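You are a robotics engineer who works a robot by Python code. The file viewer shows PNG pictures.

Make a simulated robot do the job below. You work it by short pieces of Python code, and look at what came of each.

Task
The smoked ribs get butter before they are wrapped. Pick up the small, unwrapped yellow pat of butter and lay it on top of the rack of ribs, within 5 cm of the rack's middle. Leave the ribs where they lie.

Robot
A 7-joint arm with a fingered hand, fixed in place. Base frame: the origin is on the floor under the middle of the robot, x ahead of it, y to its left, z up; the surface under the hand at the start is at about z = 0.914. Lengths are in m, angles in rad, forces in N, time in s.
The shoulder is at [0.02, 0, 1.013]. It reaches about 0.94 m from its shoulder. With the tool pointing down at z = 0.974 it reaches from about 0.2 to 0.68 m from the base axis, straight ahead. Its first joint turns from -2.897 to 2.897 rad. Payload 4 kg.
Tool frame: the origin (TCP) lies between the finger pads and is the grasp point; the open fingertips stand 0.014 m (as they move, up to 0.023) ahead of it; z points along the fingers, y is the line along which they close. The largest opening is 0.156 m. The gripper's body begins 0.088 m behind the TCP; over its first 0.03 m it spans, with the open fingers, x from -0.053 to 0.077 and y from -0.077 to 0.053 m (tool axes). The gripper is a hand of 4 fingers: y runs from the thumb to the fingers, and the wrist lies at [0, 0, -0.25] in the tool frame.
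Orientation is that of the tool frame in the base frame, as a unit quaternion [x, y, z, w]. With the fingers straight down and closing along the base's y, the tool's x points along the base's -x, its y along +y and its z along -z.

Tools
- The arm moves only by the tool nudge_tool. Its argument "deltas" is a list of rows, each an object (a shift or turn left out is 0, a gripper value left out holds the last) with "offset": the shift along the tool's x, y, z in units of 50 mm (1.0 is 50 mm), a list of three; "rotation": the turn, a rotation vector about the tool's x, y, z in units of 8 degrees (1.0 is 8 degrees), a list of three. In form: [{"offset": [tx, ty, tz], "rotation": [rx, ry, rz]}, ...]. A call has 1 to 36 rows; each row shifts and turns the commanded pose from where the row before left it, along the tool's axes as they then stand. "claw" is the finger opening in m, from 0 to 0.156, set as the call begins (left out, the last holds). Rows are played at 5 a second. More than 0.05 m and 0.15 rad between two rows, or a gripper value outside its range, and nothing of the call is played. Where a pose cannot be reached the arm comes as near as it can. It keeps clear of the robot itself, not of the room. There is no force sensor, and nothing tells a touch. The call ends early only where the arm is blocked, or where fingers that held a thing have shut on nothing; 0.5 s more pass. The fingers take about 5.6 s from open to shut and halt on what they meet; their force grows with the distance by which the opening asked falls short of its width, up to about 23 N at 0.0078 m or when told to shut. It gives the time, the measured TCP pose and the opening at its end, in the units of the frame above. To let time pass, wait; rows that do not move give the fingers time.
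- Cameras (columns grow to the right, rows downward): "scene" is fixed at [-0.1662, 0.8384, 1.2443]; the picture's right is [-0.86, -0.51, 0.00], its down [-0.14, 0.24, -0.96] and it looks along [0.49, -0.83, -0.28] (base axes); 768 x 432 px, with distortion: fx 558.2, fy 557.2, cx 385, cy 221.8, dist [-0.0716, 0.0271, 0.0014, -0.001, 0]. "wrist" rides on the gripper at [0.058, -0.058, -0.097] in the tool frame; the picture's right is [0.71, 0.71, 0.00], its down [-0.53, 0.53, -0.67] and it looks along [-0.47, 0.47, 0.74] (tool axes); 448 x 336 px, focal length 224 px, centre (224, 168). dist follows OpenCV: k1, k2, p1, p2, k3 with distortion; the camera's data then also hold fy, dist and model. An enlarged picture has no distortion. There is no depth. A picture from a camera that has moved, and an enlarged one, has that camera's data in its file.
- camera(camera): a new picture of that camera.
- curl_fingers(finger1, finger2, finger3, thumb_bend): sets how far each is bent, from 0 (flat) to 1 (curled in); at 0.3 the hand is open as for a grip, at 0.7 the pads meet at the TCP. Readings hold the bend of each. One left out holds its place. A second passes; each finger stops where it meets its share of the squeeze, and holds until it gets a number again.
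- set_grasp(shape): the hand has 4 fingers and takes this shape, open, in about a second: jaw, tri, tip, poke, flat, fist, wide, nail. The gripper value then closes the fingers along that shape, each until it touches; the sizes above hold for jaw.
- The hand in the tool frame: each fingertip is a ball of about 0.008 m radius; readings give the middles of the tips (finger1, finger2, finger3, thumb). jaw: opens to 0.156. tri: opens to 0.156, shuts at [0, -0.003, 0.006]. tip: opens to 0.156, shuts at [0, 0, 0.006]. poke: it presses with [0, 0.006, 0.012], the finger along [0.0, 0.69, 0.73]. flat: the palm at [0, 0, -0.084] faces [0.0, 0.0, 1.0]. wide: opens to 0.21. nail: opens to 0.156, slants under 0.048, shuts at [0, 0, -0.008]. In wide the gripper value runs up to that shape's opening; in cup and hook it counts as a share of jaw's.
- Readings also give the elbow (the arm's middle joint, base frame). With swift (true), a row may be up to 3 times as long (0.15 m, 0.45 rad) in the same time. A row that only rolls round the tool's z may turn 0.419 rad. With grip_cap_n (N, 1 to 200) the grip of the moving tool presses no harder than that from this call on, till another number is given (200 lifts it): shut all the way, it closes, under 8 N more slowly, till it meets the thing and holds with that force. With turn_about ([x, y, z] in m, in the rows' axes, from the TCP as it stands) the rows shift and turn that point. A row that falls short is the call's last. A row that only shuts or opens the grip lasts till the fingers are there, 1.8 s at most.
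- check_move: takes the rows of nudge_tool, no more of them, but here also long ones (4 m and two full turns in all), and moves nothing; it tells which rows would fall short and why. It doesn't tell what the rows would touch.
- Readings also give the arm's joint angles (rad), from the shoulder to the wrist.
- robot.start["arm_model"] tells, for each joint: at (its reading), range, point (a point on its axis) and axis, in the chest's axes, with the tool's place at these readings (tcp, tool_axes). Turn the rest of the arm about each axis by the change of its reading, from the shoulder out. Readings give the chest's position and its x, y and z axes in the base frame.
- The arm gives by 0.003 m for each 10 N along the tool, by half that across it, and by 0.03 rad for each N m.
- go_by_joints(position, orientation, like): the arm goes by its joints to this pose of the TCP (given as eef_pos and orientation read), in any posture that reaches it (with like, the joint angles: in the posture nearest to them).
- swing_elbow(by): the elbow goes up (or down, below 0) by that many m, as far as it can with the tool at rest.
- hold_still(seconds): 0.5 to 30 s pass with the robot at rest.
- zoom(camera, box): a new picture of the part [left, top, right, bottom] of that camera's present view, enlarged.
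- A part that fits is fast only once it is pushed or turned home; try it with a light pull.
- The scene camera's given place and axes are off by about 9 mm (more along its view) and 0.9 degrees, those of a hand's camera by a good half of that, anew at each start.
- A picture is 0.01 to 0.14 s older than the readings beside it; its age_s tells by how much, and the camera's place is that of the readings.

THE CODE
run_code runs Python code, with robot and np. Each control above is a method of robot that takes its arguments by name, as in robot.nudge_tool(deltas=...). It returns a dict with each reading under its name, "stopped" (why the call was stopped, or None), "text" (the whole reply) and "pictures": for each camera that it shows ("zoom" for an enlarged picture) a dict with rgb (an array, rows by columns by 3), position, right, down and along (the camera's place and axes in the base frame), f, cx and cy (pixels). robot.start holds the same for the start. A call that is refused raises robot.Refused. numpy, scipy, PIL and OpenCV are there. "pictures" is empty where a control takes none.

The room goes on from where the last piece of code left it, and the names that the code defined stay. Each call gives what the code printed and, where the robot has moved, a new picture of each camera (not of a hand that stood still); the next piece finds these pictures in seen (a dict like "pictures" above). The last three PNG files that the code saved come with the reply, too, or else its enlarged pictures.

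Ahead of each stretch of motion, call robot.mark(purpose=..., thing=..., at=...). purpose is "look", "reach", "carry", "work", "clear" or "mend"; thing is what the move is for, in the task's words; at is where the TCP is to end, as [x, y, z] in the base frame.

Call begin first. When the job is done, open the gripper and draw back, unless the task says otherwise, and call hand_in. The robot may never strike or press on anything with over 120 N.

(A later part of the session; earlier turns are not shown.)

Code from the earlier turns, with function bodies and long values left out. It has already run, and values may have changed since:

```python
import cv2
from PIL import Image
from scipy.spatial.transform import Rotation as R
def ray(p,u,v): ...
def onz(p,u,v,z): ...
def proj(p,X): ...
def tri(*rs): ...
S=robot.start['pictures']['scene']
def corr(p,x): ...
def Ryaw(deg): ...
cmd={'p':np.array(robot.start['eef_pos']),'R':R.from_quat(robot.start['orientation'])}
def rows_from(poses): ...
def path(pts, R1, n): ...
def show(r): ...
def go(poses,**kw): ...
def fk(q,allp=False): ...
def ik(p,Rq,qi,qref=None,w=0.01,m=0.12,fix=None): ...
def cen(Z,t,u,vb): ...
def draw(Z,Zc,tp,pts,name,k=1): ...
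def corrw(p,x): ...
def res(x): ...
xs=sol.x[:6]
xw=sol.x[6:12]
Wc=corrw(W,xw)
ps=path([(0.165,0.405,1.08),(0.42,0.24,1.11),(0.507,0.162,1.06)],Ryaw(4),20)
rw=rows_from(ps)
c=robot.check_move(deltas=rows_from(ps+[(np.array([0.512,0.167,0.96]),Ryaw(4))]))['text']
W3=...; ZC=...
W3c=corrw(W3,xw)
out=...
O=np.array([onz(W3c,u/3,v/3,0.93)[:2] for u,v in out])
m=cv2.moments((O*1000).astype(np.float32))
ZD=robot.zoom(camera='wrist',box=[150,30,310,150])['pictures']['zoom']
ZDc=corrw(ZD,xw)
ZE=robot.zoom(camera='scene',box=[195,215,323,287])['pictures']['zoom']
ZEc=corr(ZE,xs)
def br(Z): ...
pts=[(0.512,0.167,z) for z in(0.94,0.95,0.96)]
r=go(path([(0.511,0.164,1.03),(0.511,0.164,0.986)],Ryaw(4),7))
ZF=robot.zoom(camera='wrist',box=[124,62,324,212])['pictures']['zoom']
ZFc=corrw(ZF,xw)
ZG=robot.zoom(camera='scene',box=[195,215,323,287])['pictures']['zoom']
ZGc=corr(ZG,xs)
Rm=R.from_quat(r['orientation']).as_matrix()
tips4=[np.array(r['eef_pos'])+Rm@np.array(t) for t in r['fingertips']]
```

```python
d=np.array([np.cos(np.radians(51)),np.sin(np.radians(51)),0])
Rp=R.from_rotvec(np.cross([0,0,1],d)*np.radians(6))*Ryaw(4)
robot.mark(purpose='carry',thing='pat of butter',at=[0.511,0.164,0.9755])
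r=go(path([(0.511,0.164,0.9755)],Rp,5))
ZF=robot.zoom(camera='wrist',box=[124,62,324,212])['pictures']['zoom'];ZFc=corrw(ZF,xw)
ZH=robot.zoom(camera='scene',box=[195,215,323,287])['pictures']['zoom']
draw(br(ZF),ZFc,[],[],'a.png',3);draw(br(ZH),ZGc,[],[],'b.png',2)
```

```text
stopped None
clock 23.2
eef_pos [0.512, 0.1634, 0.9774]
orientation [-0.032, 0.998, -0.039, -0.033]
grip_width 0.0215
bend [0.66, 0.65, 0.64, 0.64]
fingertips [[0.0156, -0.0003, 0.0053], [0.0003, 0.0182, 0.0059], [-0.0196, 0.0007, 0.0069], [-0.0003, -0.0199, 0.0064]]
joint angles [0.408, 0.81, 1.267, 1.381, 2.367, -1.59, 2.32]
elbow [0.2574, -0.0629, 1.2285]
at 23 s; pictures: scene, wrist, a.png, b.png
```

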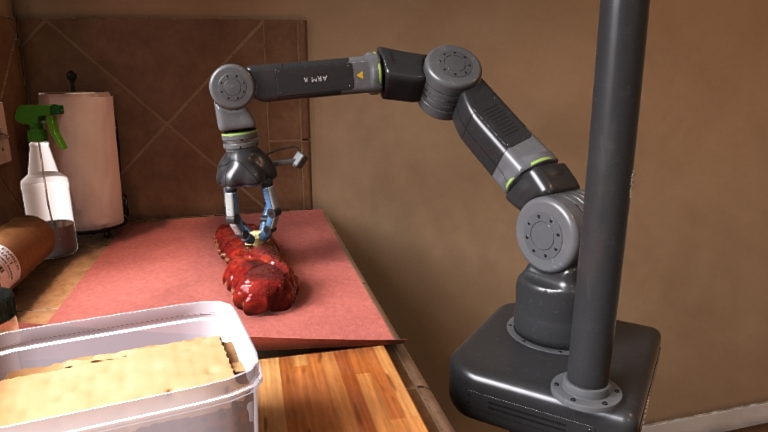

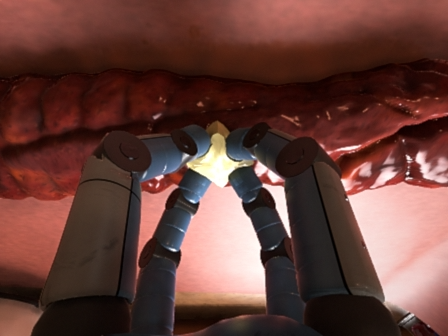

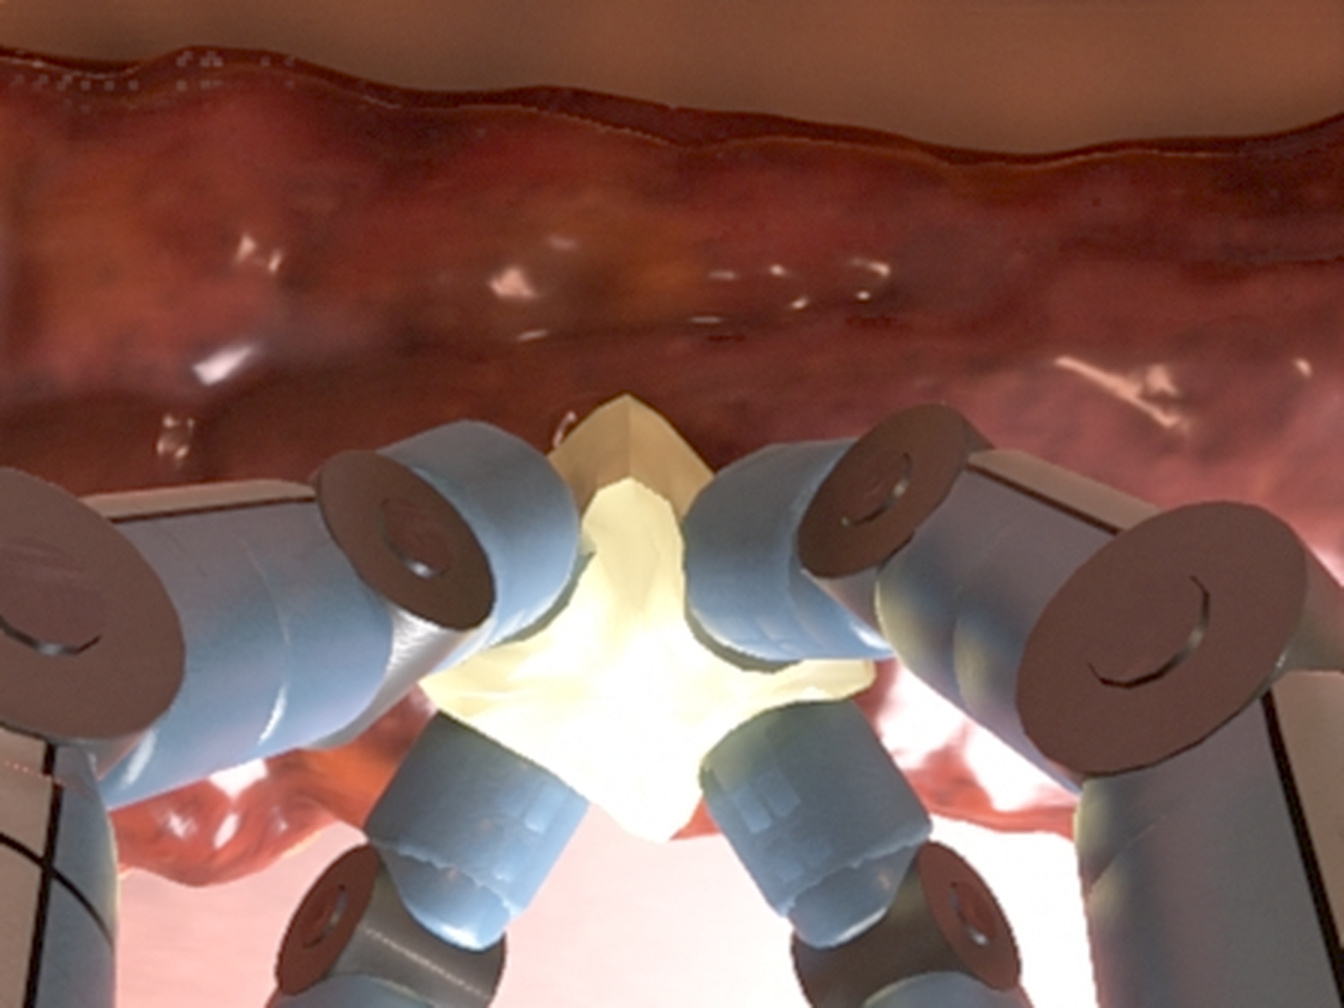

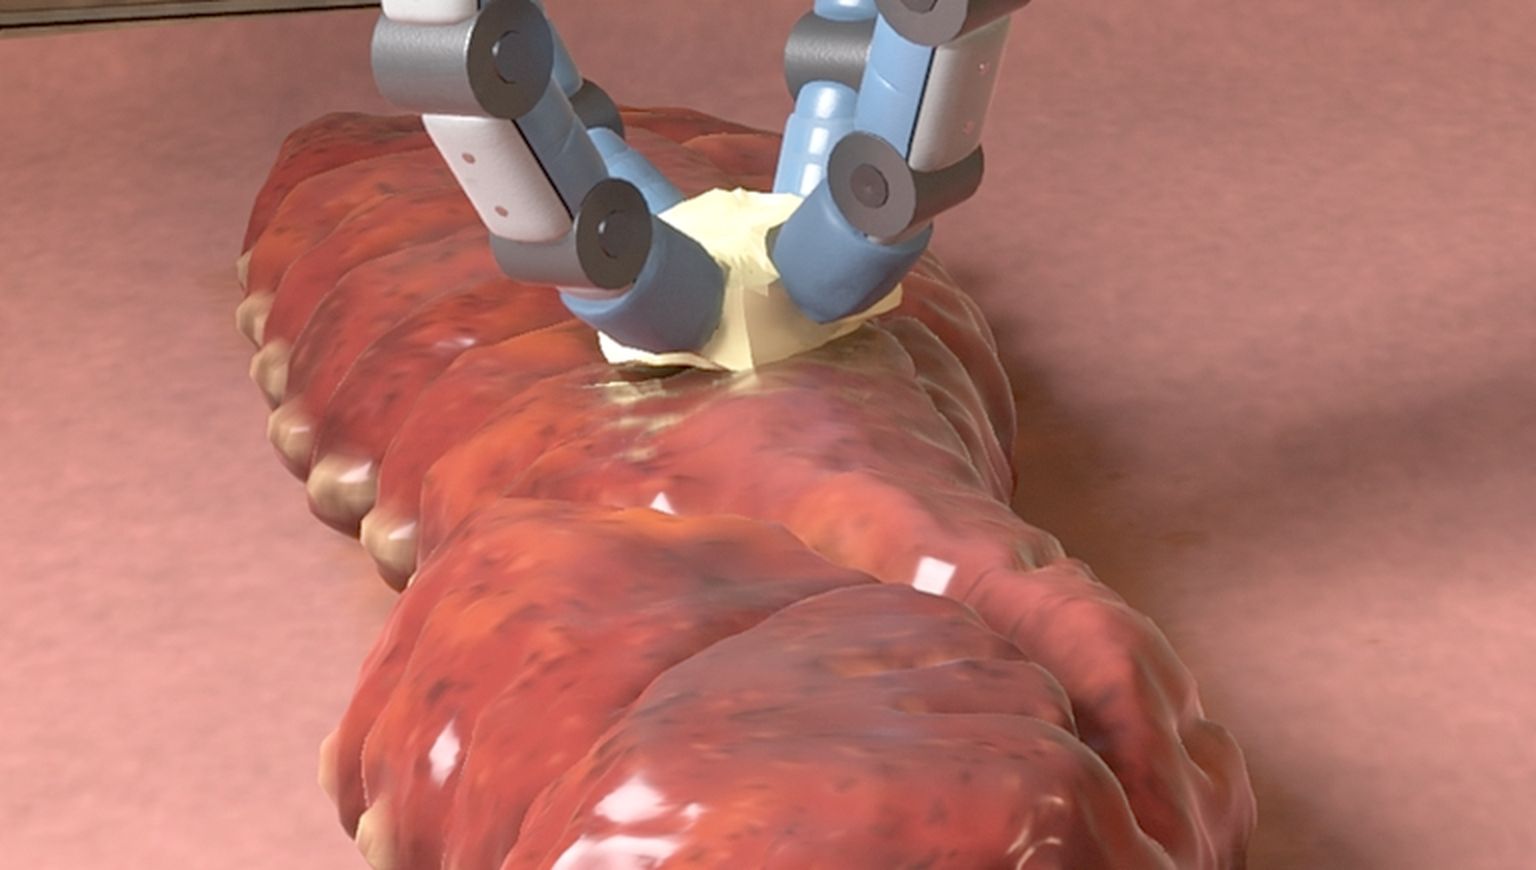

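```python
end=np.array([0.505,0.158,1.12])
robot.mark(purpose='clear',thing='pat of butter',at=end.tolist())
r=go([(cmd['p'],cmd['R'])],claw=0.05)
if r['grip_width']>0.044:
    r=go(path([(0.515,0.169,1.04),end],Ryaw(4),11),claw=0.10)
ZI=robot.zoom(camera='scene',box=[195,215,323,287])['pictures']['zoom'];draw(br(ZI),ZGc,[],[],'b.png',2)
W5=robot.camera(camera='wrist')['pictures']['wrist'];draw(br(W5),W5,[],[],'a.png',3)
```

```text
stopped None
clock 24.1
eef_pos [0.5116, 0.1645, 0.9745]
orientation [-0.033, 0.998, -0.04, -0.034]
grip_width 0.0503
bend [0.57, 0.57, 0.57, 0.57]
fingertips [[0.0324, 0.0001, 0.0067], [-0.0001, 0.033, 0.0064], [-0.0318, -0.0001, 0.0054], [-0.0004, -0.0328, 0.006]]
joint angles [0.407, 0.813, 1.264, 1.384, 2.363, -1.587, 2.321]
elbow [0.2592, -0.0634, 1.2257]
stopped None
clock 26.7
eef_pos [0.5037, 0.1585, 1.1188]
orientation [-0.033, 0.999, -0.003, 0.0]
grip_width 0.0995
bend [0.44, 0.45, 0.45, 0.45]
fingertips [[0.0579, -0.0006, 0.0061], [-0.0005, 0.0574, 0.0062], [-0.057, -0.0003, 0.0072], [-0.0003, -0.0578, 0.0062]]
joint angles [0.429, 0.679, 1.377, 1.138, 2.456, -1.792, 2.225]
elbow [0.2266, -0.0529, 1.2632]
at 27 s; pictures: scene, wrist, b.png, a.png
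```

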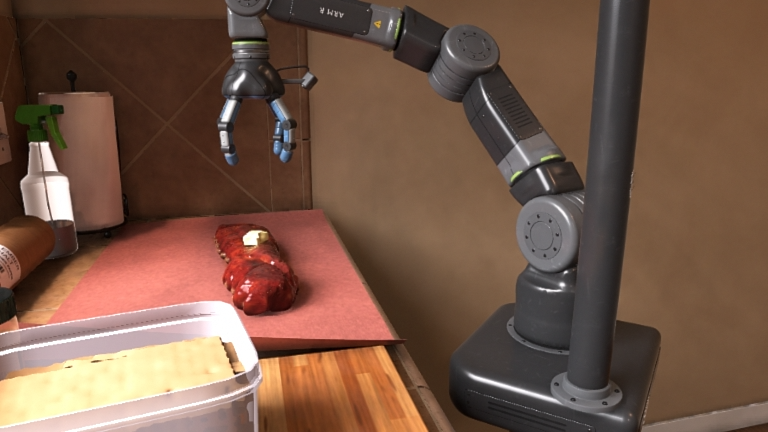

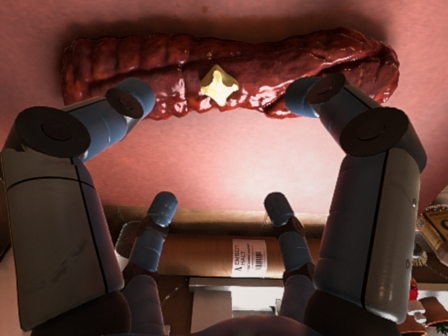

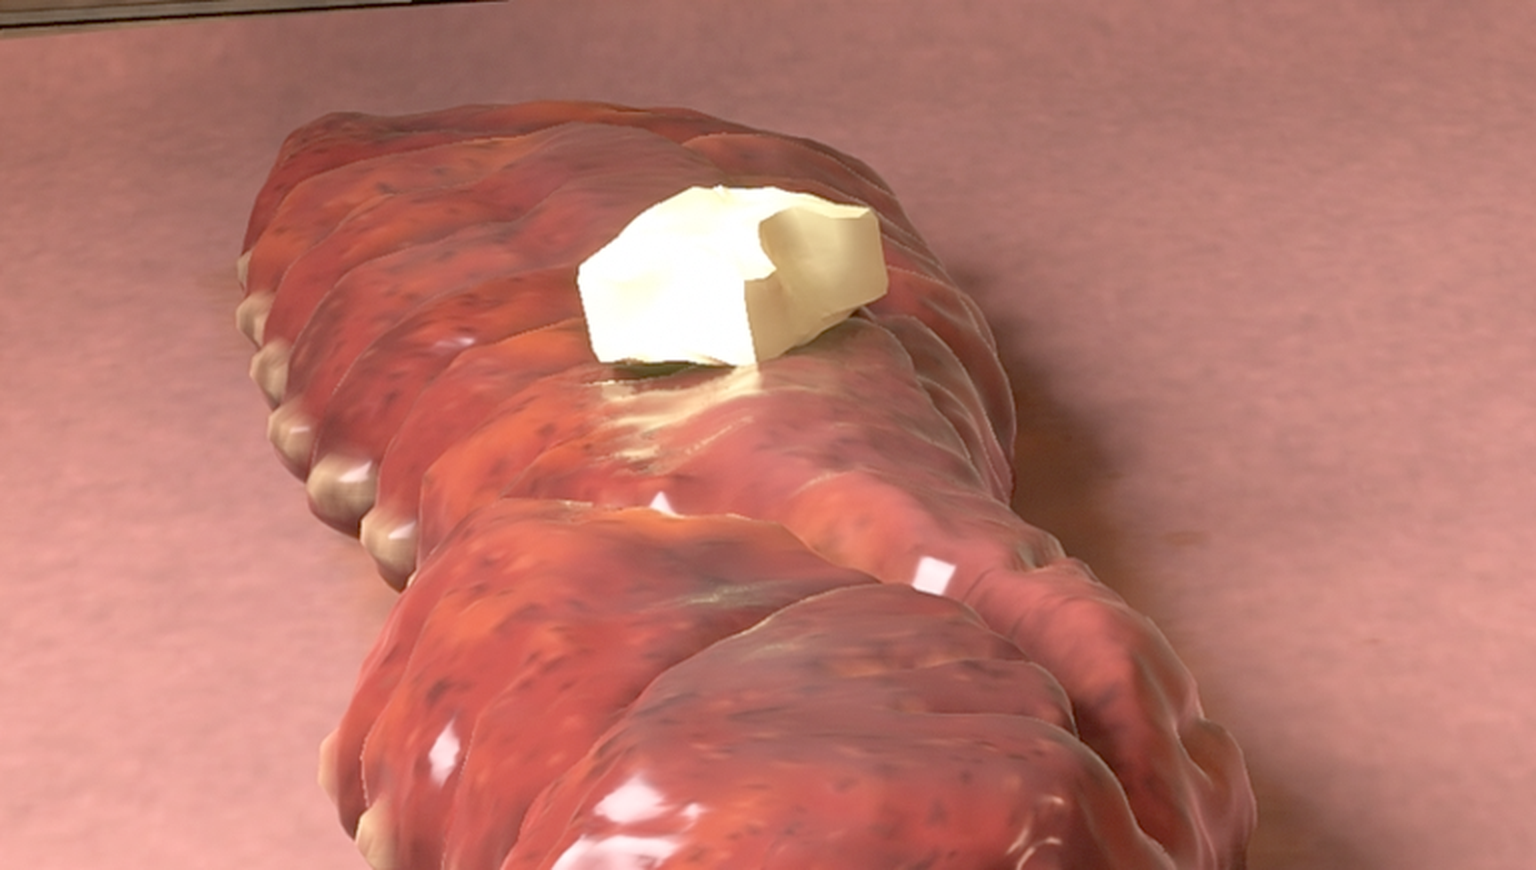

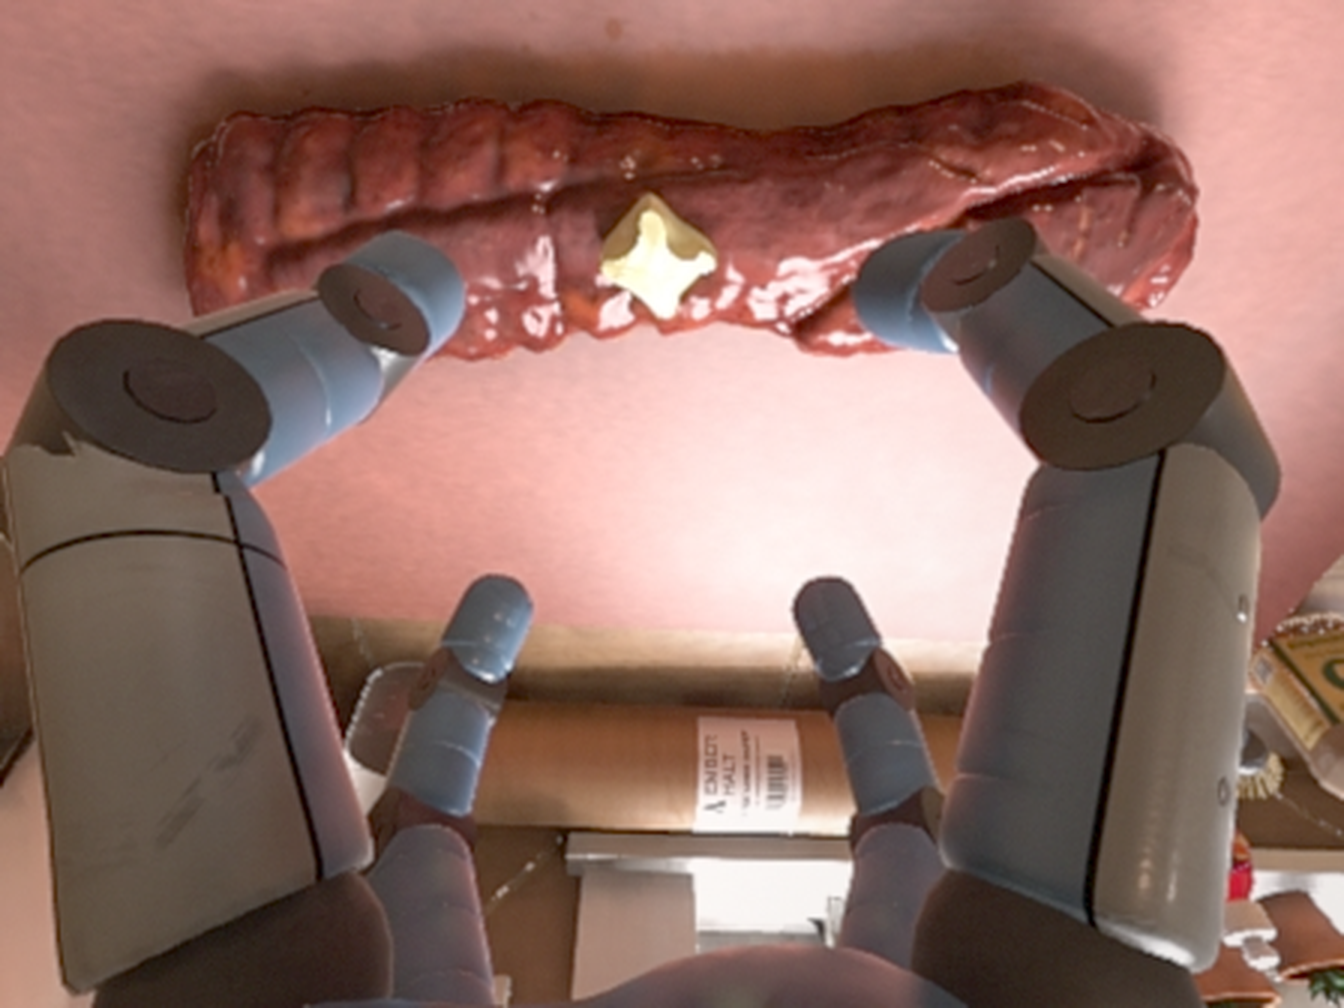

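```python
robot.hold_still(seconds=2)
ZJ=robot.zoom(camera='scene',box=[195,215,323,287])['pictures']['zoom']
def blob(Z):
    a=Z['rgb'].astype(int);m=((a[...,1]>0.75*a[...,0])&(a[...,1]>80)).astype(np.uint8)
    m[:80]=0;m[190:]=0;m[:,:270]=0;m[:,470:]=0
    n,l,s,c=cv2.connectedComponentsWithStats(m);i=1+np.argmax(s[1:,4]);return c[i],s[i]
print(blob(ZI),blob(ZJ))
X,e=tri(ray(corr(ZJ,xs),*blob(ZJ)[0]),ray(corrw(W5,xw),659/3,255/3));print(X,e,np.linalg.norm(X[:2]-[0.5134,0.1742]))
Sn=robot.camera(camera='scene')['pictures']['scene']
Image.fromarray(((Sn['rgb'].astype(int)+S['rgb'])//2).astype(np.uint8)).resize((1536,864)).save('a.png')
```

```text
(array([352.3511, 136.1788]), array([ 289,   92,  146,   98, 8379], dtype=int32)) (array([352.3259, 136.1777]), array([ 289,   92,  146,   98, 8376], dtype=int32))
[0.5127 0.1648 0.9691] [np.float64(0.0018715087131300203), np.float64(0.0018715087131300492)] 0.009439882087891554
at 29 s; pictures: scene, wrist, a.png
```

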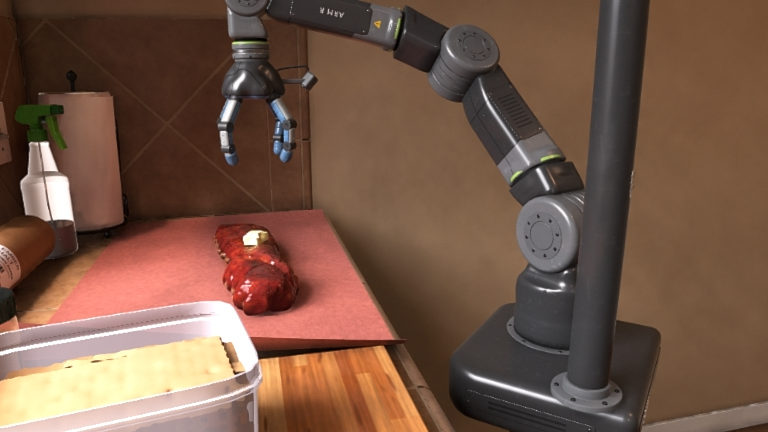

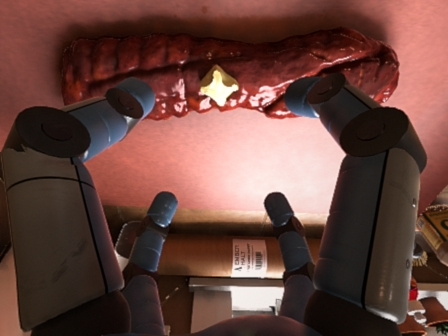

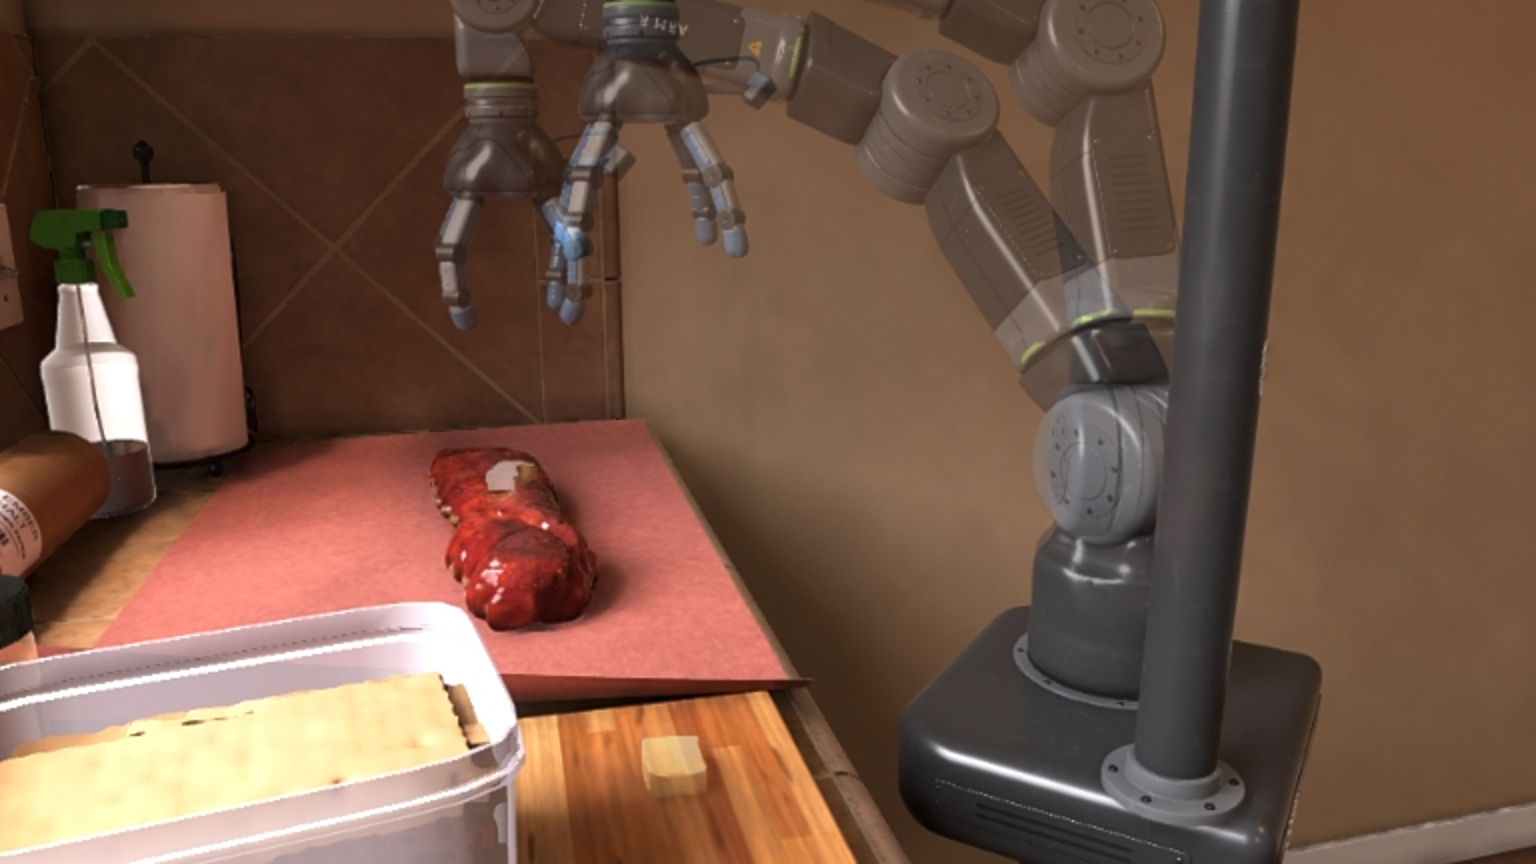

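Request:
hand_in()

```text
Handed in.
```

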